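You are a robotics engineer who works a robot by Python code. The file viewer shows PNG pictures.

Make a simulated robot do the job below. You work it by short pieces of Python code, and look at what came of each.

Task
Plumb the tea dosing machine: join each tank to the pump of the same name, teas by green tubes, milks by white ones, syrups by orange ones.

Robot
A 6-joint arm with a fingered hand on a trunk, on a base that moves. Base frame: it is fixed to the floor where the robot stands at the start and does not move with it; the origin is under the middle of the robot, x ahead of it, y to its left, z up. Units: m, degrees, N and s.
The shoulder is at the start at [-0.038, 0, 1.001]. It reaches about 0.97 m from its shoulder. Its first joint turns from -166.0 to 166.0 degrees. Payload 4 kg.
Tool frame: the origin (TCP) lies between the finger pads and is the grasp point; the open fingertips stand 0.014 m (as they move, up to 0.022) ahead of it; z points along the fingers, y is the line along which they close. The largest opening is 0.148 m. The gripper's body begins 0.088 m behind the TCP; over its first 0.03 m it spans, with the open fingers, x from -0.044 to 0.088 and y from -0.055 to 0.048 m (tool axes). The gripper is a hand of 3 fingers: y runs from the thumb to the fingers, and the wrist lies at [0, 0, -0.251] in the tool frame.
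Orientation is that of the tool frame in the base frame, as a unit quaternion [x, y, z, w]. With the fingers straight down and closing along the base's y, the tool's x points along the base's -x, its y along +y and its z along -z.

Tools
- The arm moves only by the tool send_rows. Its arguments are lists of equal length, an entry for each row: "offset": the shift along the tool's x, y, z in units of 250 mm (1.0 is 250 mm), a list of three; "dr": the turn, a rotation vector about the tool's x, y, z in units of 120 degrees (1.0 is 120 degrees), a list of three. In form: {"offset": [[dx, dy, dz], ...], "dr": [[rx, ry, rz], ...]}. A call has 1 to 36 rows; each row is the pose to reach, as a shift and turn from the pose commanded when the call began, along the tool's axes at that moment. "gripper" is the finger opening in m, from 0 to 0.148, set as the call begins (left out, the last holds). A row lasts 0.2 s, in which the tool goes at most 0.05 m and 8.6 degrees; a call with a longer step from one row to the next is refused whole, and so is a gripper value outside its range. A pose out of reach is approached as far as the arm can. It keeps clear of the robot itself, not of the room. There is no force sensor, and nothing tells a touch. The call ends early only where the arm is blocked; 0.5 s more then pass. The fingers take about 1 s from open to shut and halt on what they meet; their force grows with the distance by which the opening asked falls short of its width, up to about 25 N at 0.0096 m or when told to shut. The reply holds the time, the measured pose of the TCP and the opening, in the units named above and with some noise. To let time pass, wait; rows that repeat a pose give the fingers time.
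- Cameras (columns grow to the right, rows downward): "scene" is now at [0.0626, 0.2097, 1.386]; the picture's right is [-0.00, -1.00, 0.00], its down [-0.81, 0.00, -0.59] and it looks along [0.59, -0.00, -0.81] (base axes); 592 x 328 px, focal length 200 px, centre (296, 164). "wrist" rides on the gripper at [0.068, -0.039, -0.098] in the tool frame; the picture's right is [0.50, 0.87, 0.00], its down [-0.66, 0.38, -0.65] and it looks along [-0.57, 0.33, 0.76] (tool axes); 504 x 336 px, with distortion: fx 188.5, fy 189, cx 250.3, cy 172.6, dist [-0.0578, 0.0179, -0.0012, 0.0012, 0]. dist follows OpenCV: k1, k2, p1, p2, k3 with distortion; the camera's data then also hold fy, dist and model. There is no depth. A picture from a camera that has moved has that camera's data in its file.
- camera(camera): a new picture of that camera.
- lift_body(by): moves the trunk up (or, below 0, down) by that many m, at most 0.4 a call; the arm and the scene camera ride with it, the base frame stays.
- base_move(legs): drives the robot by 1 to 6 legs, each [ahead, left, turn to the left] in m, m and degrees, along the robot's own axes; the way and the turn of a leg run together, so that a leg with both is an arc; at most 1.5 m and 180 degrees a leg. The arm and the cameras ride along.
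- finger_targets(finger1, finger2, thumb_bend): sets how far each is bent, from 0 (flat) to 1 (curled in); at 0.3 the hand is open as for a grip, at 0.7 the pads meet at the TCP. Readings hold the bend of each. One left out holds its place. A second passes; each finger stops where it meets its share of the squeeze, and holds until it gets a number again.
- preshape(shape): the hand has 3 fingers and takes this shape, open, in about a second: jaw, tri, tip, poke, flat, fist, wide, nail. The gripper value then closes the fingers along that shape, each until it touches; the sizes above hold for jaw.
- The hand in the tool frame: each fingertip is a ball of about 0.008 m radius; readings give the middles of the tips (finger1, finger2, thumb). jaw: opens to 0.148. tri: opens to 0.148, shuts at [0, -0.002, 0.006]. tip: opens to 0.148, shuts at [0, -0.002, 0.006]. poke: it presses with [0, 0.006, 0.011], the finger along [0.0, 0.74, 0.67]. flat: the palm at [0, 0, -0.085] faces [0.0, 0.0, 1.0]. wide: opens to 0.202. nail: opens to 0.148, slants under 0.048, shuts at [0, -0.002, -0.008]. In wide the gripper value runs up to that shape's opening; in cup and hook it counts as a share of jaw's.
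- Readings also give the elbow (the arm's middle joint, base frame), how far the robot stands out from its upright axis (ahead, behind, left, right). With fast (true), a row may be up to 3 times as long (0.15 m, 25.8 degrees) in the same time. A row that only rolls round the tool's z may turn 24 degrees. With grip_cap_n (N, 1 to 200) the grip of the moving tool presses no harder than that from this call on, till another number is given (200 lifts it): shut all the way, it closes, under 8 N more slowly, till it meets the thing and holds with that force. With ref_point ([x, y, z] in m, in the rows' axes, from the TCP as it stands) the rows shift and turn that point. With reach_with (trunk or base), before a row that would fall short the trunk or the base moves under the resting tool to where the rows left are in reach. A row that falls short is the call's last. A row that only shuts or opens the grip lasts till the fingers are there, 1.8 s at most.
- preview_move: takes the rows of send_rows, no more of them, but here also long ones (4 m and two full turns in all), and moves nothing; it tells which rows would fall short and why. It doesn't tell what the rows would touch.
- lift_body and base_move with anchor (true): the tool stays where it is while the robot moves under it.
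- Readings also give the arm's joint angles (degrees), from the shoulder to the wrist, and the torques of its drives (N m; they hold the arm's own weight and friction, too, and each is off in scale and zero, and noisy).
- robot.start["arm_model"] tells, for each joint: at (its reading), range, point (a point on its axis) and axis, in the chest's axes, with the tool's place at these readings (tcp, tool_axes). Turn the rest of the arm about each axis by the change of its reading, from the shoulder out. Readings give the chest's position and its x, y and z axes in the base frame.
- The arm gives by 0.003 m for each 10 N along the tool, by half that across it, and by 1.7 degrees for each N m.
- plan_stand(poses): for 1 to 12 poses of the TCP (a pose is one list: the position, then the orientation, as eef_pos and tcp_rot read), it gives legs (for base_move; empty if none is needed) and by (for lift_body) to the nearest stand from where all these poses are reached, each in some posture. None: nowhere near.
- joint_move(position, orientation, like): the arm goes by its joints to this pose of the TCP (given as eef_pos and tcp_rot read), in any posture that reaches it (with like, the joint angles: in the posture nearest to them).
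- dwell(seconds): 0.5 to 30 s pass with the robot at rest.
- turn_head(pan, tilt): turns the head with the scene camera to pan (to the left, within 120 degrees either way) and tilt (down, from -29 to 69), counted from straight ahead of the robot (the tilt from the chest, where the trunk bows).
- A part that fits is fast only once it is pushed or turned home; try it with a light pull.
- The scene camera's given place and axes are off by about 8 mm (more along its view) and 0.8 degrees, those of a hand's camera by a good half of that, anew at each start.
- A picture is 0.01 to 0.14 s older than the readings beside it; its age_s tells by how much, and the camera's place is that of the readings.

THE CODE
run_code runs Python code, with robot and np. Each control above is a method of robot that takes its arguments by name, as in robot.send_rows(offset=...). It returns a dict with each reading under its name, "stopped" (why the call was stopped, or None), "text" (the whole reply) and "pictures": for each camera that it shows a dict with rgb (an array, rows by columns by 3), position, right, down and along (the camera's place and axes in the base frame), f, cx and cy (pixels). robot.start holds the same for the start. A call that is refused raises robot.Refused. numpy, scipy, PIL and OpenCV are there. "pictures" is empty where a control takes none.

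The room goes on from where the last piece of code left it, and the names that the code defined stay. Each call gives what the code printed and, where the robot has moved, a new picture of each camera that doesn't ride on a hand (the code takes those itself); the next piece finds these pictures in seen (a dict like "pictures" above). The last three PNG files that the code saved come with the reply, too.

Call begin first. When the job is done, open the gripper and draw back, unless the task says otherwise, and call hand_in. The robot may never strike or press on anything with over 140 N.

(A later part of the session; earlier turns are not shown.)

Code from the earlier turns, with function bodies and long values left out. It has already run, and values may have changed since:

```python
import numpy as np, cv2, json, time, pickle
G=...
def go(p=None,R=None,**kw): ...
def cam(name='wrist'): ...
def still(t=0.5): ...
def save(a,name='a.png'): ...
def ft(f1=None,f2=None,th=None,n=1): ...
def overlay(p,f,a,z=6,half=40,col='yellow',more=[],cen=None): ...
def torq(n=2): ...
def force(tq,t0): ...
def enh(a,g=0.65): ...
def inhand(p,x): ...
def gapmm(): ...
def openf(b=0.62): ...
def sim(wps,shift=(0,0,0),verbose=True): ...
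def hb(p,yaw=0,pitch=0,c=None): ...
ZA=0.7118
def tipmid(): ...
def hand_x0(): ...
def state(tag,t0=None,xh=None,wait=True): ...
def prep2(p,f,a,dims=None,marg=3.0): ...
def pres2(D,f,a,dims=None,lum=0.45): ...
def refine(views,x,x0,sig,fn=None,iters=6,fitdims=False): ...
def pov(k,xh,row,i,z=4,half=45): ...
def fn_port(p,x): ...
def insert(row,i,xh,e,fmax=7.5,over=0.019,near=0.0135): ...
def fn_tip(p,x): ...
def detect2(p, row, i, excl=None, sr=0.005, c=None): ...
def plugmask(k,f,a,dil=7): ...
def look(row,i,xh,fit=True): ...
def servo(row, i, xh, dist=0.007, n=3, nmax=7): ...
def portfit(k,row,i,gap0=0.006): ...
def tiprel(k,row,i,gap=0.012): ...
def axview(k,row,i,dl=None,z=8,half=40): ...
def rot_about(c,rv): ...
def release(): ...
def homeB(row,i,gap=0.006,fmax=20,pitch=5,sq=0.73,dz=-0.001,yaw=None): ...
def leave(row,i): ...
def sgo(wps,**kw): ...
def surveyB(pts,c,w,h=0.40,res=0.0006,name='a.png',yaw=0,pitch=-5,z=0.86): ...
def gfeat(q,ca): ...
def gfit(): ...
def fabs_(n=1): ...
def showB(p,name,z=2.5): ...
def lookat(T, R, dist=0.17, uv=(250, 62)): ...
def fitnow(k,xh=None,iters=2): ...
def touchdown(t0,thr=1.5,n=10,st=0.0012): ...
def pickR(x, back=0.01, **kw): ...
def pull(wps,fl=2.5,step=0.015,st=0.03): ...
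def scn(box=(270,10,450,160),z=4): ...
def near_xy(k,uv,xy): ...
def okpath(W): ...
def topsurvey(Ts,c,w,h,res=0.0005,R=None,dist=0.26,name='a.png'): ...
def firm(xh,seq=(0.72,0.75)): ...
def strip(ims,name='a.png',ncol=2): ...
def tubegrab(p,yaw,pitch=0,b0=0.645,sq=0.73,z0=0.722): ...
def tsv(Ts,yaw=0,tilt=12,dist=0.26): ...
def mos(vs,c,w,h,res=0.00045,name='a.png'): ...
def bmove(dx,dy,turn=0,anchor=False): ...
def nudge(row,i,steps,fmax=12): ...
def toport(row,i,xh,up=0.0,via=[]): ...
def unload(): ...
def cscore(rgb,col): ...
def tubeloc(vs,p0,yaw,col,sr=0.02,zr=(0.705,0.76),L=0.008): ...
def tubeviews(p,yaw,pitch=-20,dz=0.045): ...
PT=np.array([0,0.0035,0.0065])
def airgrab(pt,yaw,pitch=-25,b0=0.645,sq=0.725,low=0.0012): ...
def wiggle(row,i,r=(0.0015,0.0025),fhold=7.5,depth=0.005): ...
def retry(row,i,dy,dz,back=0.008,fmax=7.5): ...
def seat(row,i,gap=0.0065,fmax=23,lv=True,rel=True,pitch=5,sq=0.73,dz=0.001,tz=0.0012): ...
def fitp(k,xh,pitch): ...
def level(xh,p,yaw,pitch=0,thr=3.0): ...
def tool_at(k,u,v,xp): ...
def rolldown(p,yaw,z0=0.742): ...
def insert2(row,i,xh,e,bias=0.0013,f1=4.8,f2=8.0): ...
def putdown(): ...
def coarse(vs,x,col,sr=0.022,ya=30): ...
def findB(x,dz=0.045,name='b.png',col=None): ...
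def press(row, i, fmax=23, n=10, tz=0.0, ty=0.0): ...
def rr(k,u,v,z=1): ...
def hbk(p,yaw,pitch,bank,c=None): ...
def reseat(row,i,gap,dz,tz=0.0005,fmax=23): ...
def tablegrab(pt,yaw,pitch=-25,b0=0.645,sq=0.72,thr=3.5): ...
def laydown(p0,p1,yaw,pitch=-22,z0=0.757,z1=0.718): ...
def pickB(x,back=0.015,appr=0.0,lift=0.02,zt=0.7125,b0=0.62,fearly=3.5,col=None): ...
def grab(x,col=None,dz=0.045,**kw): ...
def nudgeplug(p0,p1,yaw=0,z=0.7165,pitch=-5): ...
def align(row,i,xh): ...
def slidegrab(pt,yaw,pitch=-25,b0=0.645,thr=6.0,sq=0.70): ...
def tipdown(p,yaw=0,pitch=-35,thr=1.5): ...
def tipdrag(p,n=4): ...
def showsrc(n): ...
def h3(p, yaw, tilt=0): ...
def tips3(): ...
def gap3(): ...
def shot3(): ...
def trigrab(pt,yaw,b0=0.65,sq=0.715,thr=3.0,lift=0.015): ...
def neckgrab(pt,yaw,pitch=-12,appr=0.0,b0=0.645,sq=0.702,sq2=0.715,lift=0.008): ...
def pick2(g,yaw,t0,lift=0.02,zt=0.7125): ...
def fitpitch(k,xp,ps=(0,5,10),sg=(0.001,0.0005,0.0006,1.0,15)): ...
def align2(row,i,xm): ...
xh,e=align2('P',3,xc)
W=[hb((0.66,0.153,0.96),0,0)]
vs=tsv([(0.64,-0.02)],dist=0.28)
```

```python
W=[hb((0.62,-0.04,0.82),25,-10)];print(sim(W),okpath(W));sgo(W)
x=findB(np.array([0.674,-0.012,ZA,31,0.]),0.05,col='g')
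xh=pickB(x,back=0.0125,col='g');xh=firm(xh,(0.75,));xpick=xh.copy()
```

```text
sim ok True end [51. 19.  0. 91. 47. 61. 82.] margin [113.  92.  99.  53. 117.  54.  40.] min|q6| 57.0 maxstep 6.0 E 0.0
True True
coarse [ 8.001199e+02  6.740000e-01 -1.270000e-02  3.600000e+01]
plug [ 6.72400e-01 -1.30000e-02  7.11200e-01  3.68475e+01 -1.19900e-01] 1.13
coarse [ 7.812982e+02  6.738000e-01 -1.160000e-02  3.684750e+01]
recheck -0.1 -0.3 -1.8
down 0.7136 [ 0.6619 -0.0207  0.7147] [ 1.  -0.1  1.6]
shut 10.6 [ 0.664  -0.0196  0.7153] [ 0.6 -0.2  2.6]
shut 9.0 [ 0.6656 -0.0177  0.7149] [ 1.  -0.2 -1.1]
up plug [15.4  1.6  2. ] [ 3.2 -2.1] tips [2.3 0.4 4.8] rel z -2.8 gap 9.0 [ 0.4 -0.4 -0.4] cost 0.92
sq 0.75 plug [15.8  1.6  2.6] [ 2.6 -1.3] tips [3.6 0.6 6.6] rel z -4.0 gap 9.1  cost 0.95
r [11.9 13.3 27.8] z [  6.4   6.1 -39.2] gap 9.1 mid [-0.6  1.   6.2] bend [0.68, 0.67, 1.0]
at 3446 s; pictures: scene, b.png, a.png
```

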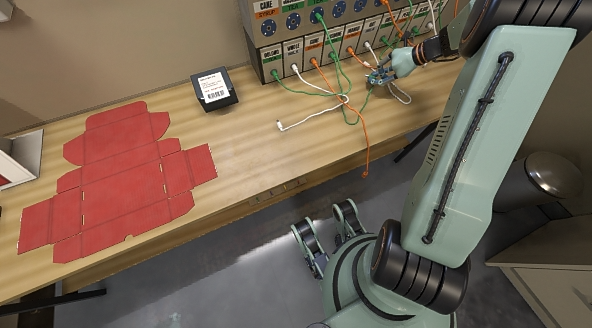

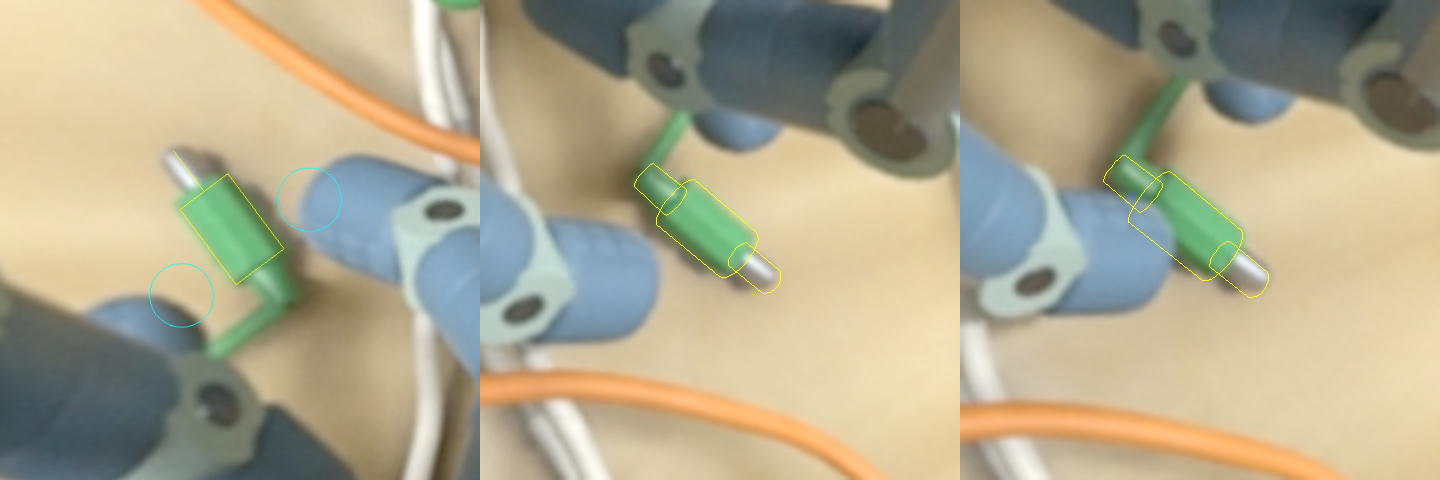

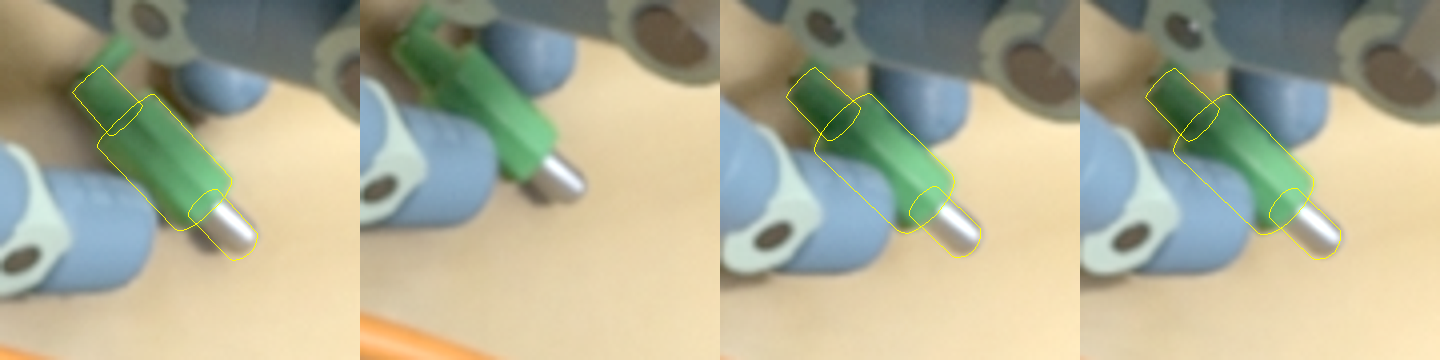

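```python
W=[hb((0.69,0.005,0.765),10,0),hb((0.74,0.015,0.80),0,0),hb((0.74,0.015,0.90),0,0)]
print(sim(W),okpath(W));sgo(W,step=0.012);still(0.8)
G.ims=[];xh=state('now',None,xh);k=cam();showB(k,'b.png',2);save(np.hstack(G.ims));save(scn((260,20,440,160),6),'c.png')
```

```text
sim ok True end [ 38.  12.   0.  89.  47.  41. 117.] margin [115.  86.  99.  44.  93.  53.  55.] min|q6| 32.0 maxstep 7.0 E 0.0
True True
now plug [15.   0.5  4.2] [1.1 4.5] tips [3.6 0.6 6.6] rel z -2.3 gap 9.1  cost 1.34
at 3454 s; pictures: scene, b.png, a.png, c.png
```

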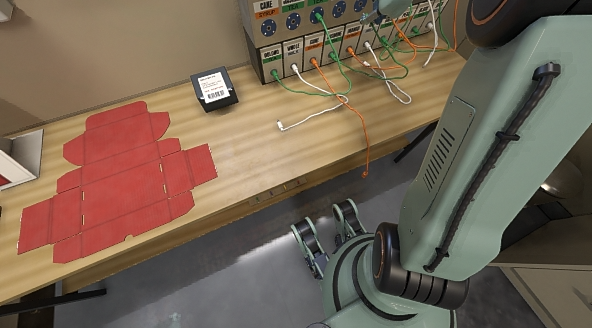

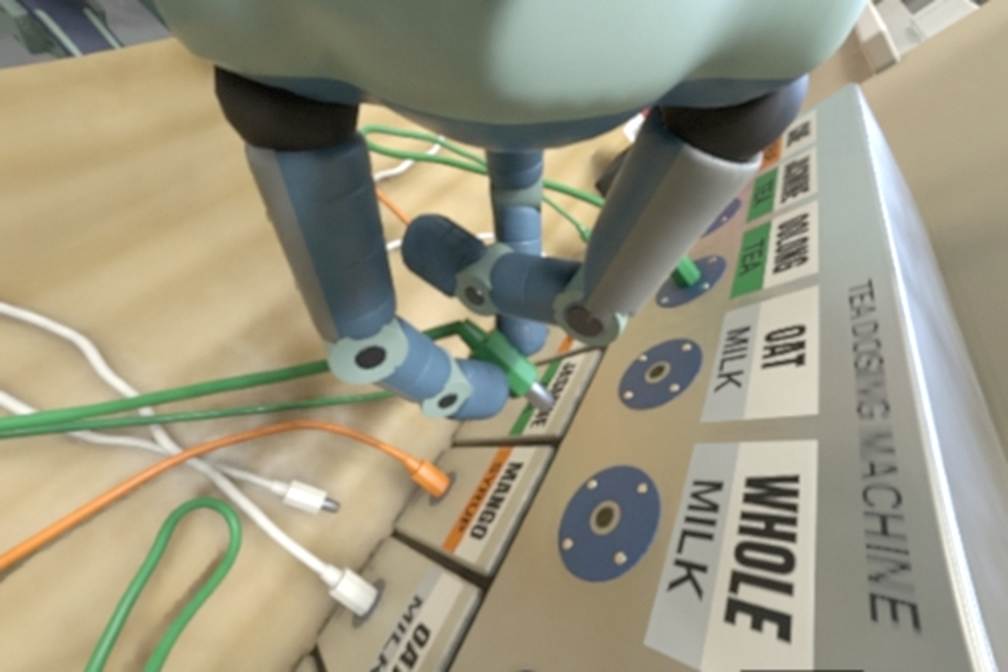

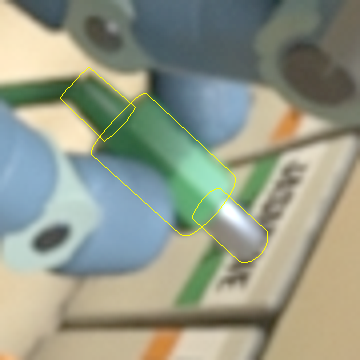

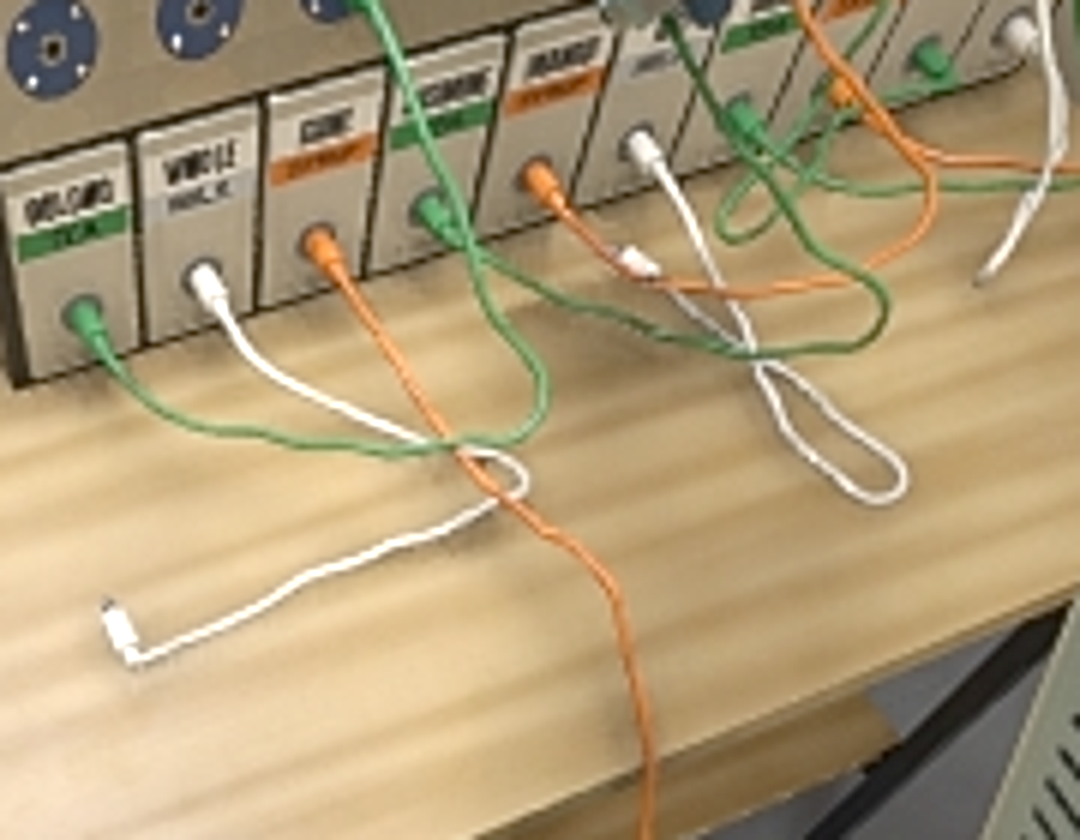

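```python
W=[hb((0.735,0.015,0.945),0,0)];print(sim(W),okpath(W));sgo(W,step=0.012)
bmove(0,0.225)
W=[hb((0.75,0.235,0.915),0,0)];print(sim(W),okpath(W));sgo(W,step=0.012);still()
k=cam();xa=fitpitch(k,xpick);xb,_=fitnow(k,xh);print(xb,G.fit['cost'],gapmm())
save(np.hstack([enh(overlay(k,*inhand(k,x_),7,40)) for x_ in (xa,xb)]));showB(k,'b.png',2)
```

```text
sim ok True end [ 39.  10.   0.  85.  43.  46. 123.] margin [125.  94.  99.  58. 116.  69.  49.] min|q6| 41.0 maxstep 2.0 E 0.0
True True
None [0.0133, 0.5352, 16.0] chest [0.108 0.514 0.882] pinch [0.73  0.238 0.945] [38.9, 10.3, 0.0, 85.0, 43.6, 46.4, 122.4]
sim ok True end [ 37.  14.   0.  84.  44.  44. 121.] margin [125.  94.  99.  62. 120.  69.  50.] min|q6| 44.0 maxstep 2.0 E 0.0
True True
pitchfit [15.6  1.3  2.7] [ 3.9 -0.9] [1.35, 1.34, 1.34] [np.float64(-0.5), np.float64(-0.4), np.float64(-0.9)]
[ 1.55222484e-02  9.34504089e-04  3.12419728e-03  3.69651889e+00
 -1.09106796e+00] 1.3664124396572717 9.106771994822438
at 3462 s; pictures: scene, a.png, b.png
```

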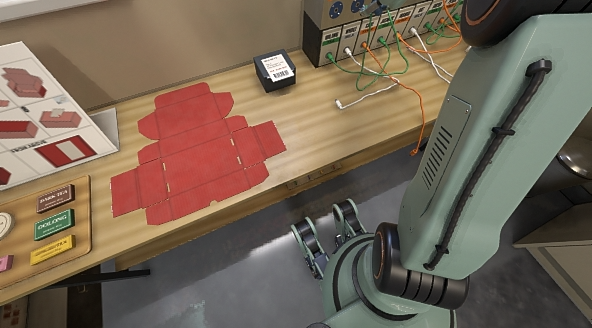

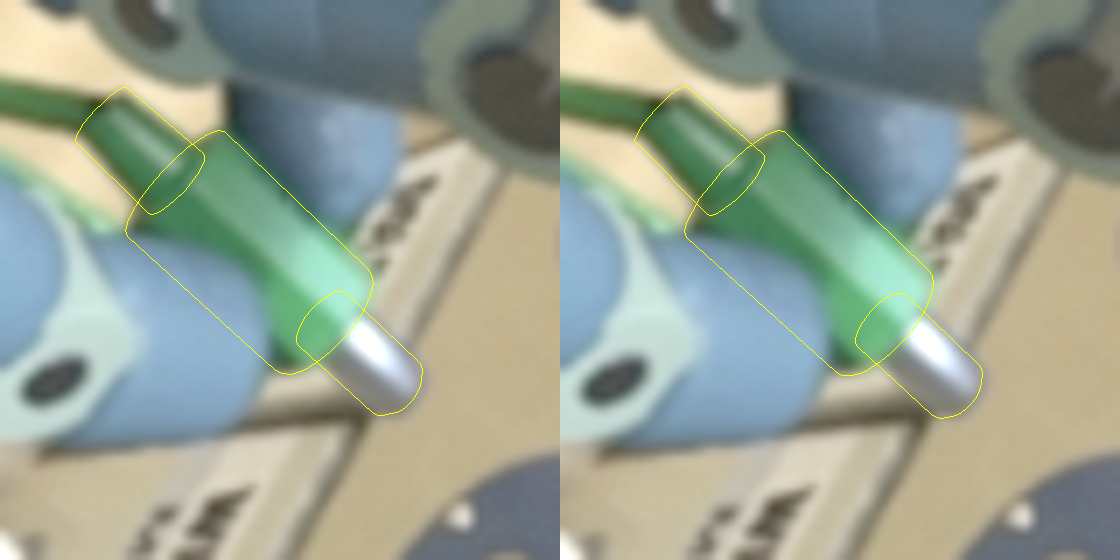

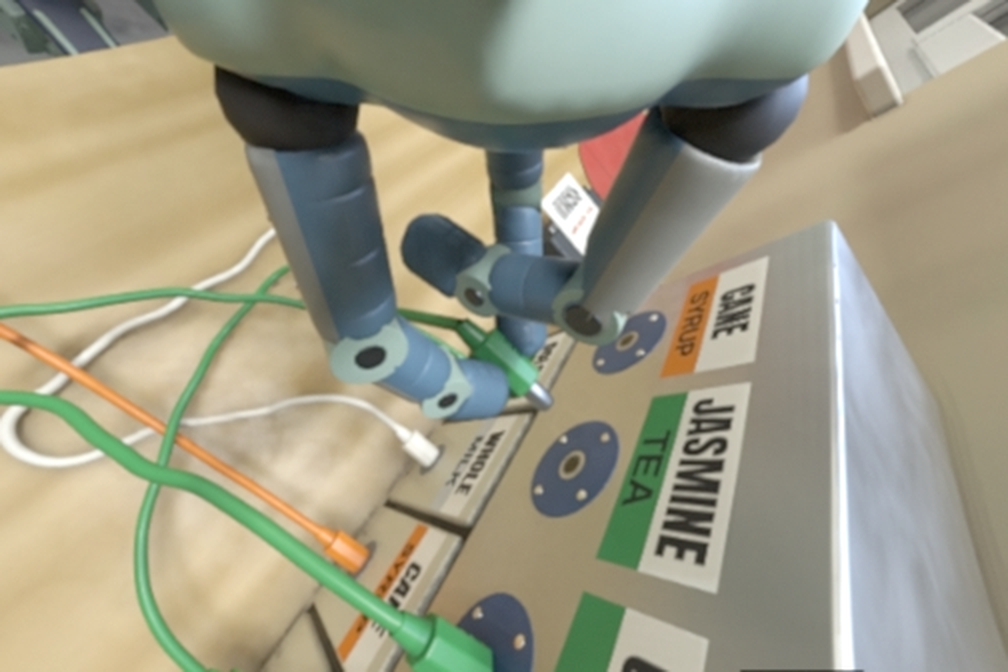

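```python
xc=fitpitch(k,np.array([0.0156,0.0011,0.0030,3.0,0]),ps=(0,),sg=(0.001,0.0004,0.0004,0.3,15))
xh,e=align2('P',2,xc)
```

```text
pitchfit [15.6  1.1  2.8] [ 3.1 -0.3] [1.38] [np.float64(-0.3)]
 hand [15.6  1.1  2.8] [ 3.1 -0.3] port ([0.8, -1.1], 0.91, 0.99) tip-port [-19.8  -2.3   0.5] axis [0.9 0.4] gap 9.1
 hand [15.6  1.1  2.8] [ 3.1 -0.3] port ([0.3, 0.4], 0.9, 0.9) tip-port [-9.4 -0.6 -1.8] axis [0.9 0.4] gap 9.1
 hand [15.6  1.1  2.8] [ 3.1 -0.3] port ([-0.3, 1.1], 0.89, 0.88) tip-port [-8.1 -0.1 -0.1] axis [0.9 0.4] gap 9.1
 hand [15.6  1.1  2.8] [ 3.1 -0.3] port ([1.0, 0.3], 0.9, 0.87) tip-port [-7.7 -0.9  0.6] axis [0.9 0.3] gap 9.1
at 3468 s; pictures: scene, c.png
```

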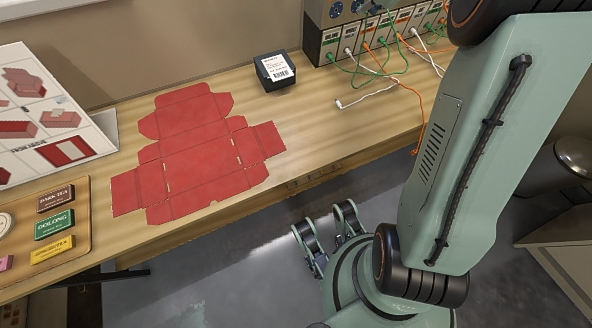

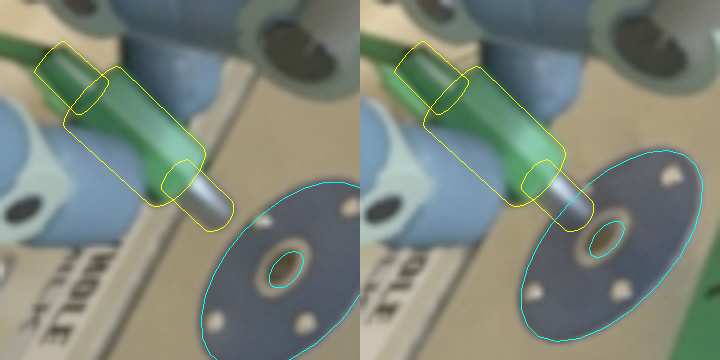

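```python
go(G.cp+[0,0,-0.0009])
d=insert2('P',2,xh,e,bias=0.001,f2=7.0)
```

```text
-4.0:[-0.4, -0.2, -0.3] -2.5:[-0.1, -0.3, -0.3] -1.0:[-0.5, -0.0, 0.1] 0.5:[-0.5, -0.2, -0.2] 2.0:[0.0, 0.2, -0.0] 3.5:[-1.2, 0.6, -1.0] 5.0:[-1.6, 0.8, -1.3] 6.5:[-2.8, 0.8, -1.8] 8.0:[-4.6, 0.8, -0.9] 9.5:[-4.0, 0.5, -1.5] 11.0:[-5.7, 0.5, -0.5]
stage1 tips [-18.5   0.5  -1.7] front est -5.5 gap 8.7 
12.5:[-7.4, 1.0, -0.4]
stage2 tips [-17.8   0.3  -1.4] gap 8.6
at 3476 s; pictures: scene, a.png
```

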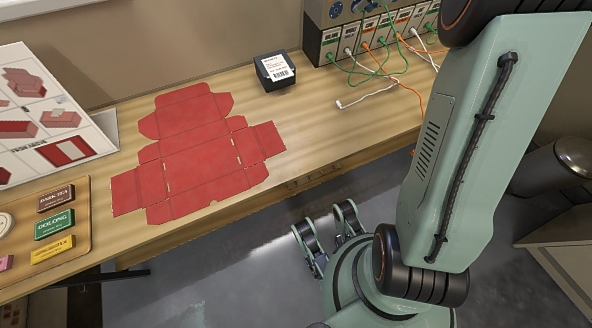

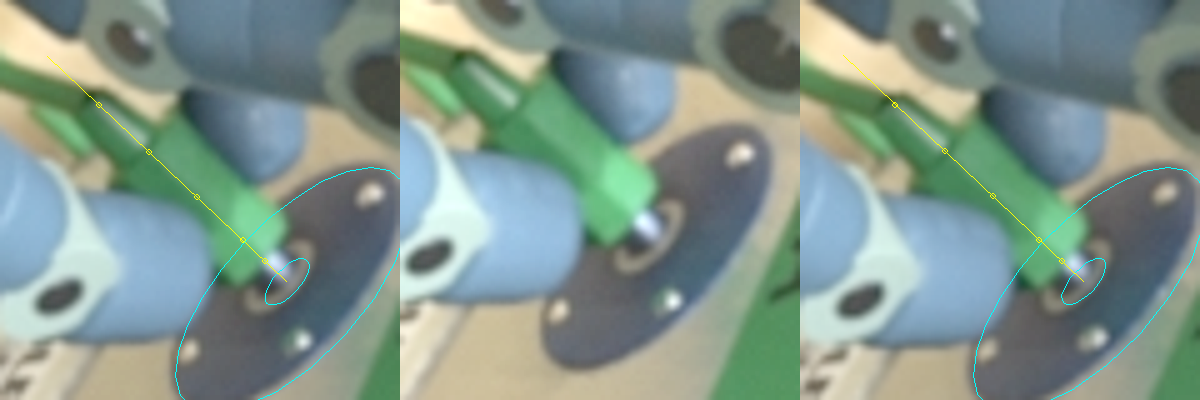

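```python
seat('P',2,0.0052,dz=-0.0012,tz=0.0005)
```

```text
closed [-39.   -1.    1.2] gap 3.6 [-5.   0.1 -0.1]
-8@-38.5 -11@-36.8 -11@-36.3 -12@-36.4 -13@-36.1 -13@-32.4 -11@-32.1 -14@-30.9 -16@-30.2 -19@-29.6 -19@-28.2 -21@-27.8 -22@-28.6 -20@-28.7 | last [-20.4  -3.9  -2.1] [-28.7  -0.9  -0.3] gap 2.3
at 3499 s; pictures: scene, a.png, b.png
```

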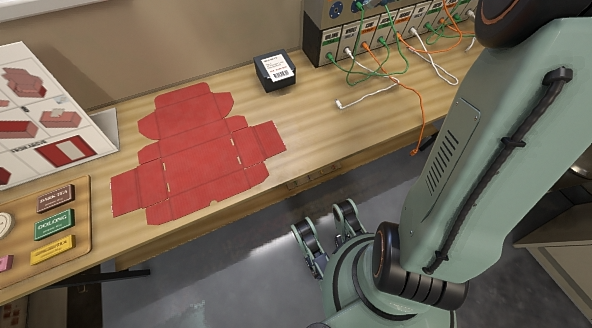

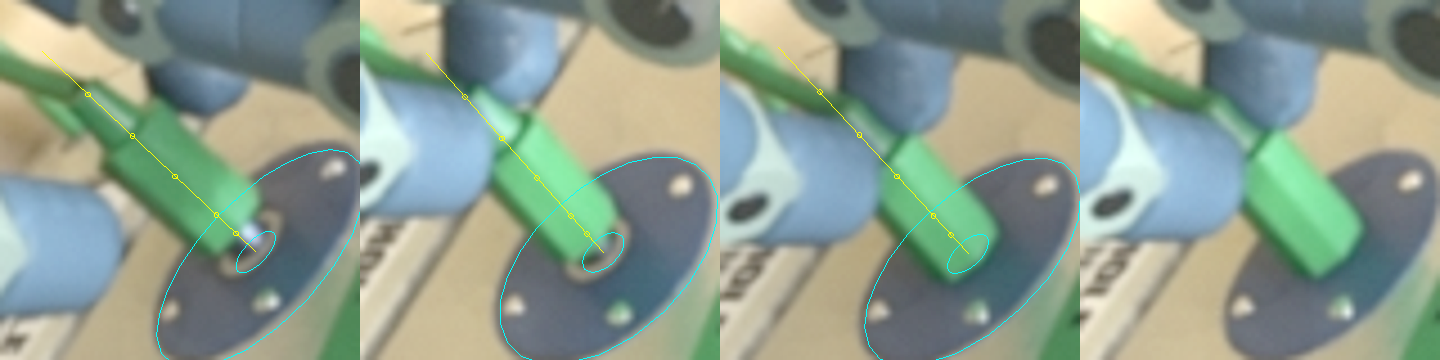

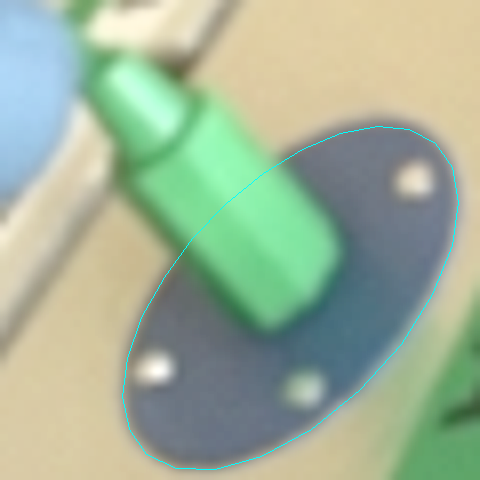

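```python
W=[hb((0.64,0.23,0.97),0,0)];print(sim(W),okpath(W));sgo(W);still()
save(scn((310,0,490,160),6),'c.png')
bmove(0,-0.27)
vs=tsv([(0.72,-0.05)],dist=0.30)
showB(vs[0],'b.png')
mos(vs,(0.66,-0.02,ZA),0.36,0.34,res=0.00038);
```

```text
sim ok True end [ 48.   0.   0.  97.  49.  52. 112.] margin [116.  84.  99.  50. 113.  63.  57.] min|q6| 44.0 maxstep 2.0 E 0.0
True True
None [0.0889, 0.2798, 16.2] chest [0.113 0.245 0.882] pinch [ 0.646 -0.039  0.969] [48.3, 0.5, 0.0, 96.4, 48.9, 52.3, 112.3]
at 3506 s; pictures: scene, c.png, b.png, a.png
```

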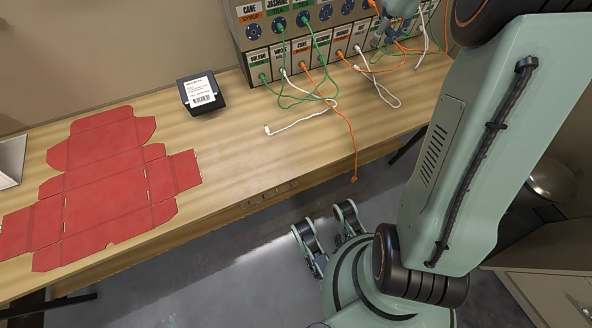

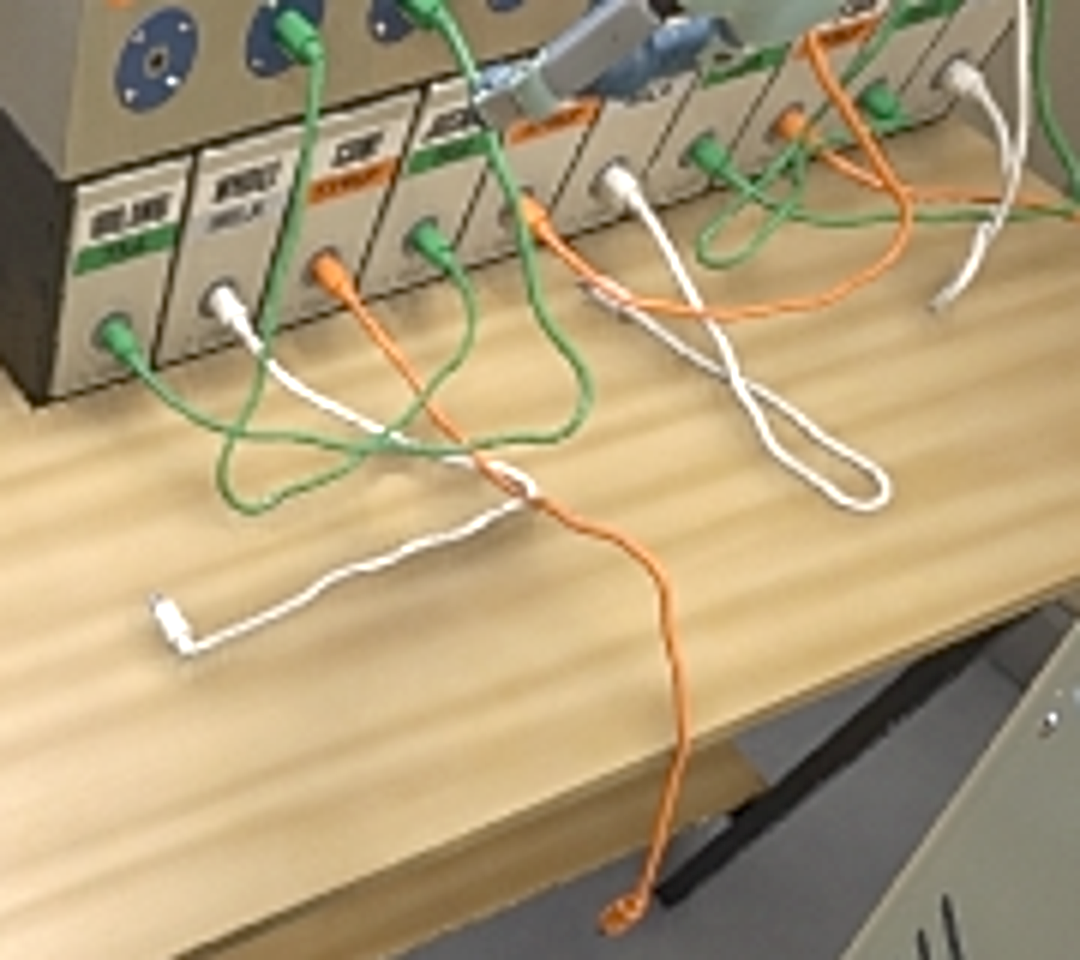

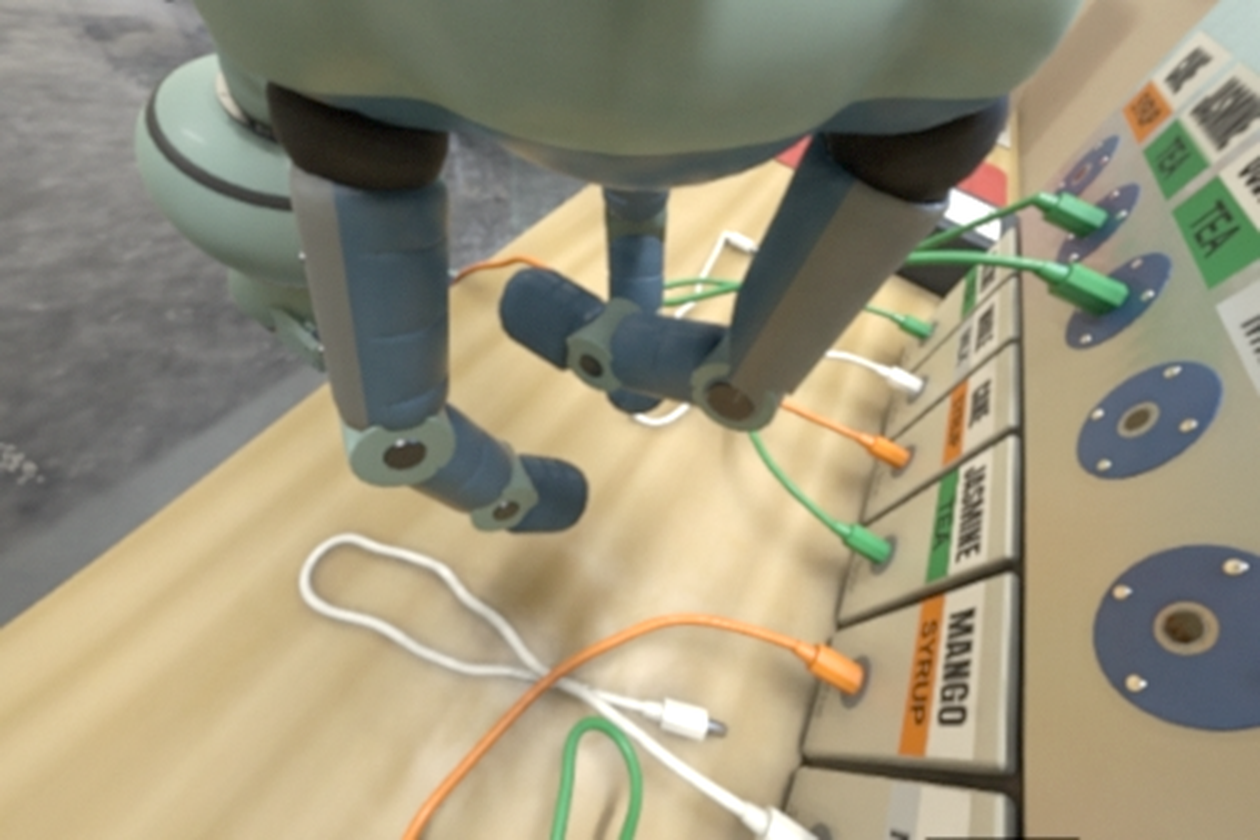

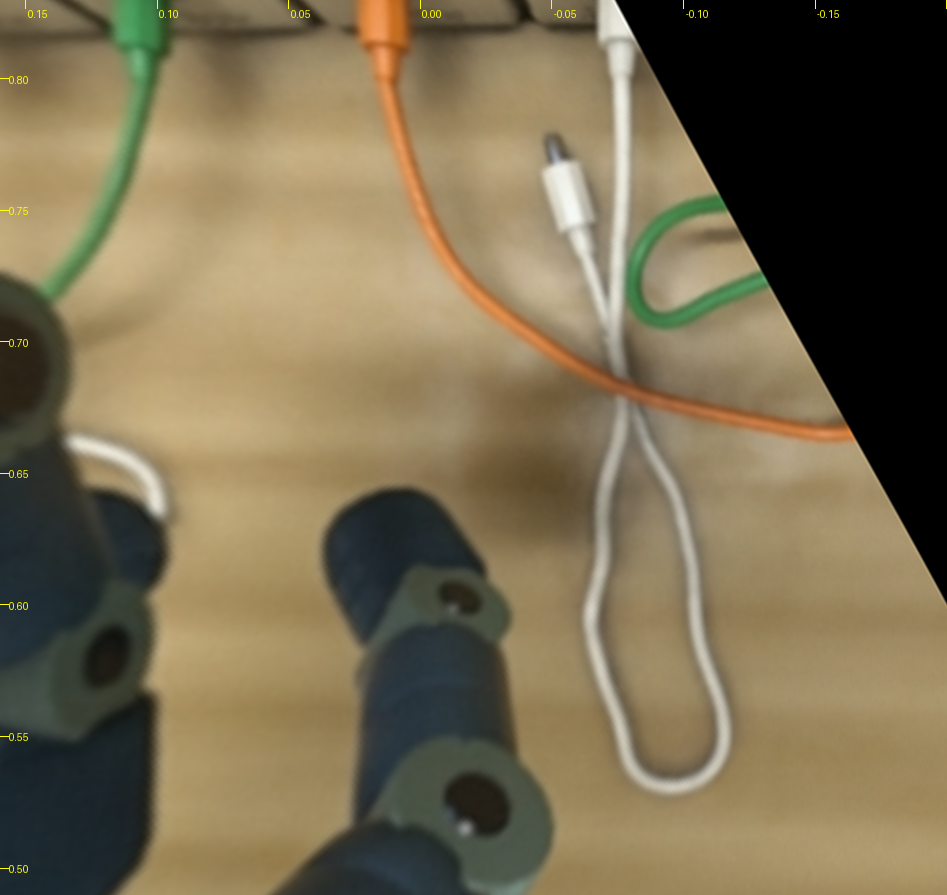

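```python
W=[hb((0.52,-0.06,0.88),0,-30,PT),hb((0.50,-0.08,0.85),85,-35,PT),hb((0.52,-0.09,0.80),170,-36,PT),hb((0.555,-0.097,0.76),172,-36,PT)]
ok=sim(W+[hb((0.555,-0.097,0.715),172,-36,PT),hb((0.47,-0.09,0.715),172,-36,PT)]);print(ok)
if ok:
    sgo(W[:2]);sgo(W[2:]);still();ft(0.66,0.66);ft(0.695,0.695)
    k=cam();showB(k,'a.png',2);mos([k],(0.60,-0.08,ZA),0.26,0.30,res=0.00038,name='b.png');print(tipmid())
```

```text
sim ok True end [ 49.  18.   0. 107.  10.  49. -46.] margin [112.  87.  99.  40. 143.  44.  30.] min|q6| 49.0 maxstep 4.0 E 0.0001
True
[ 0.55661825 -0.09729132  0.75840478]
at 3517 s; pictures: scene, a.png, b.png
```

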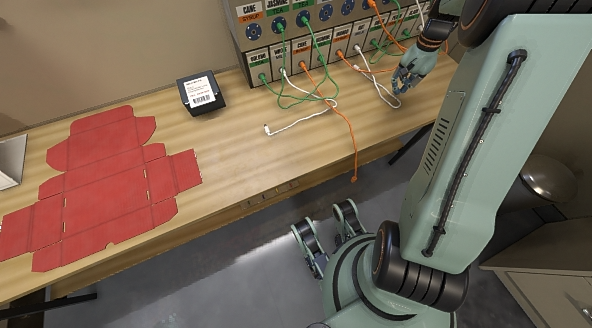

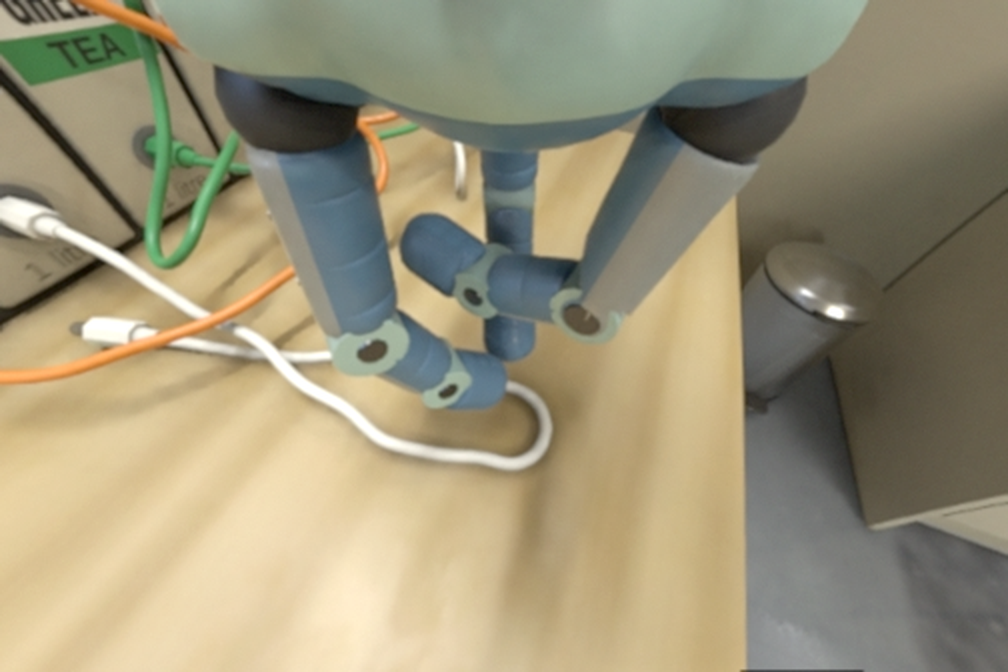

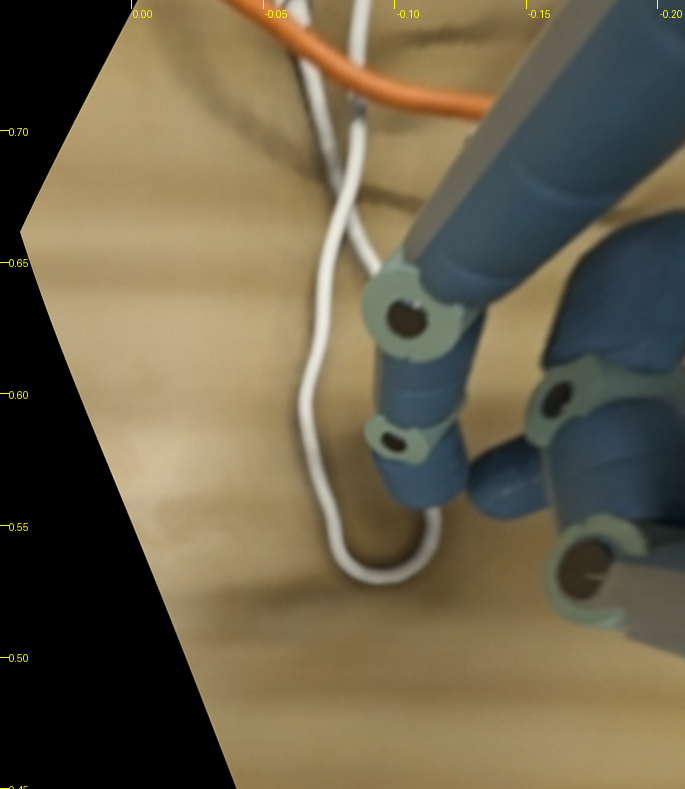

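```python
g=tipdown((0.560,-0.093),yaw=172,pitch=-38,thr=2.0)
G.ims=[];k0=cam()
tipdrag((0.515,-0.088),4)
k=cam();showB(k,'a.png',2);save(scn((320,30,440,130),6),'b.png')
```

```text
down [ 0.56   -0.093   0.7123] [ 0.5612 -0.091   0.7126] [0.1 0.6 4.6] 1.2
[0.5 0.2 3.3] [ 0.5472 -0.0902  0.7145]
[1.8 0.2 7.3] [ 0.5375 -0.0904  0.7143]
[ 7.3 -1.1  5.6] [ 0.5283 -0.0881  0.7154]
[ 8.9 -0.5  6.1] [ 0.5236 -0.0897  0.7145]
at 3535 s; pictures: scene, a.png, b.png
```

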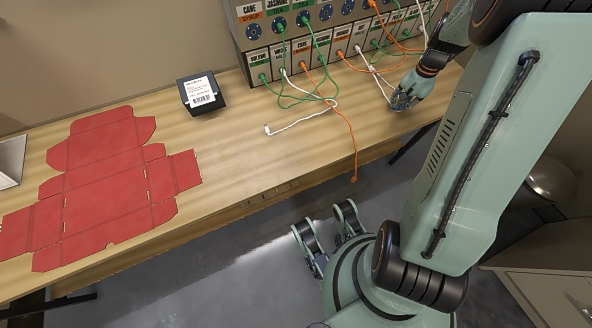

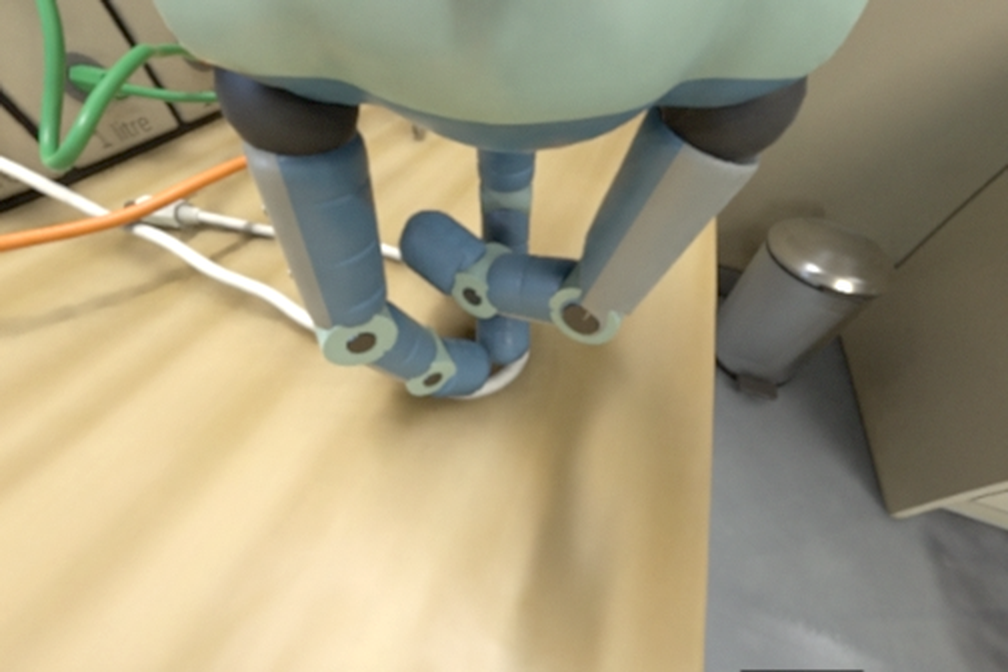

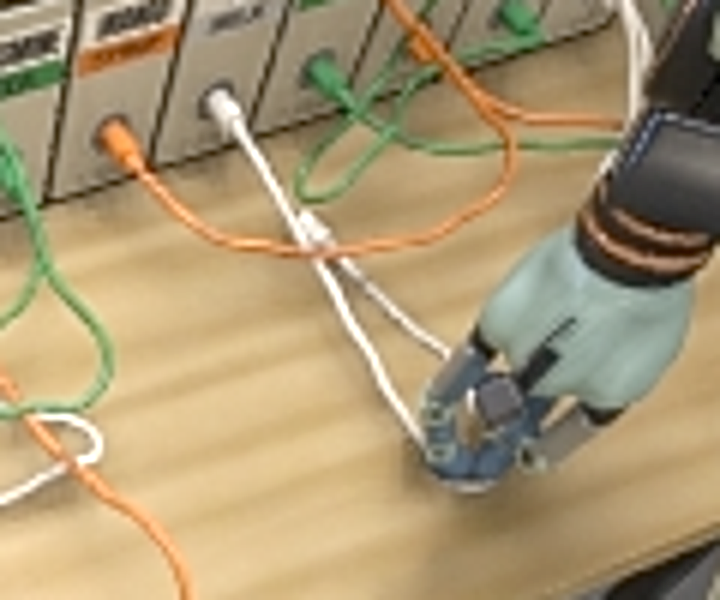

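```python
G.etol=0.03
go(G.cp+[0.003,0,0.0015]);print(force(torq(2),G.t0).round(1),tipmid().round(4))
for j in range(3):
    go(G.cp+[-0.007,0.001,0],step=0.004);F=force(torq(2),G.t0);print(F.round(1),tipmid().round(4),round(gapmm(),1))
    if F[2]>3: go(G.cp+[0,0,0.0005])
    if np.hypot(F[0],F[1])>6: break
G.etol=0.012
k=cam();showB(k,'a.png',2);save(scn((320,30,440,130),6),'b.png')
```

```text
[ 5.6 -0.2  4. ] [ 0.523  -0.0899  0.7176]
[10.2 -0.5  4.9] [ 0.5191 -0.0879  0.7173] 0.1
at 3538 s; pictures: scene, a.png, b.png
```

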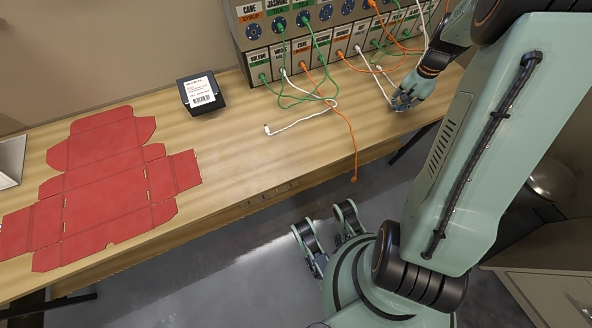

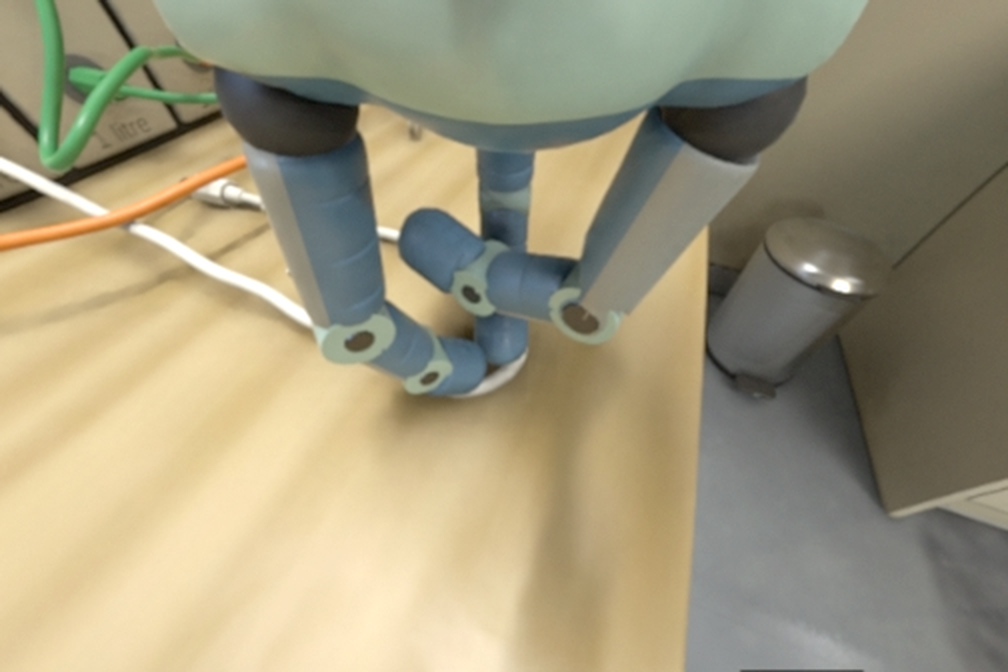

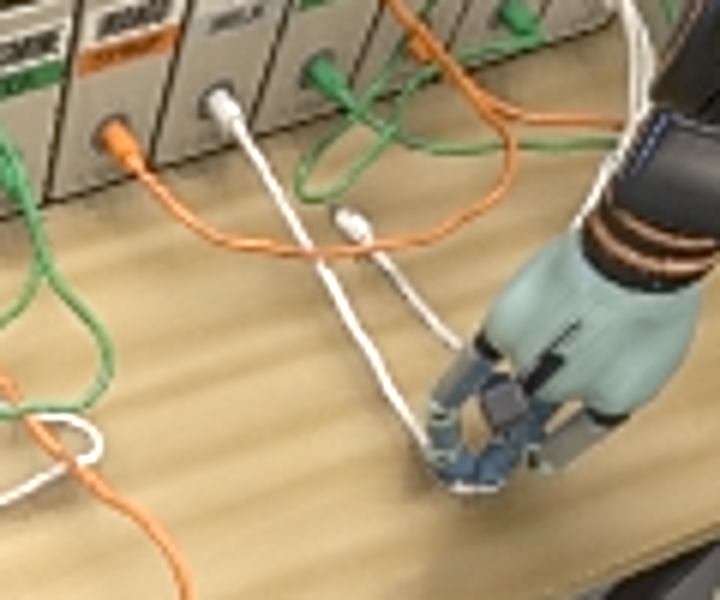

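```python
G.etol=0.03
go(G.cp+[0.014,0,0.001],step=0.005);print(force(torq(2),G.t0).round(1))
go(G.cp+[0.012,0,0.012],step=0.005);go(G.cp+[0,0,0.04],step=0.01)
G.etol=0.012;openf(0.62)
W=[hb((0.50,-0.08,0.84),170,-36,PT),hb((0.50,-0.06,0.86),85,-35,PT),hb((0.52,-0.03,0.86),0,-30,PT)];print(sim(W));sgo(W)
vs=tsv([(0.62,-0.12),(0.72,-0.09)],dist=0.30)
showB(vs[-1],'b.png')
mos(vs,(0.66,-0.08,ZA),0.36,0.34,res=0.00038);
```

```text
[1.5 0.  2.9]
sim ok True end [ 47.   1.   0. 106.  20.  58. 126.] margin [114.  85.  99.  41. 143.  44.  46.] min|q6| 58.0 maxstep 4.0 E 0.0001
True
at 3552 s; pictures: scene, b.png, a.png
```

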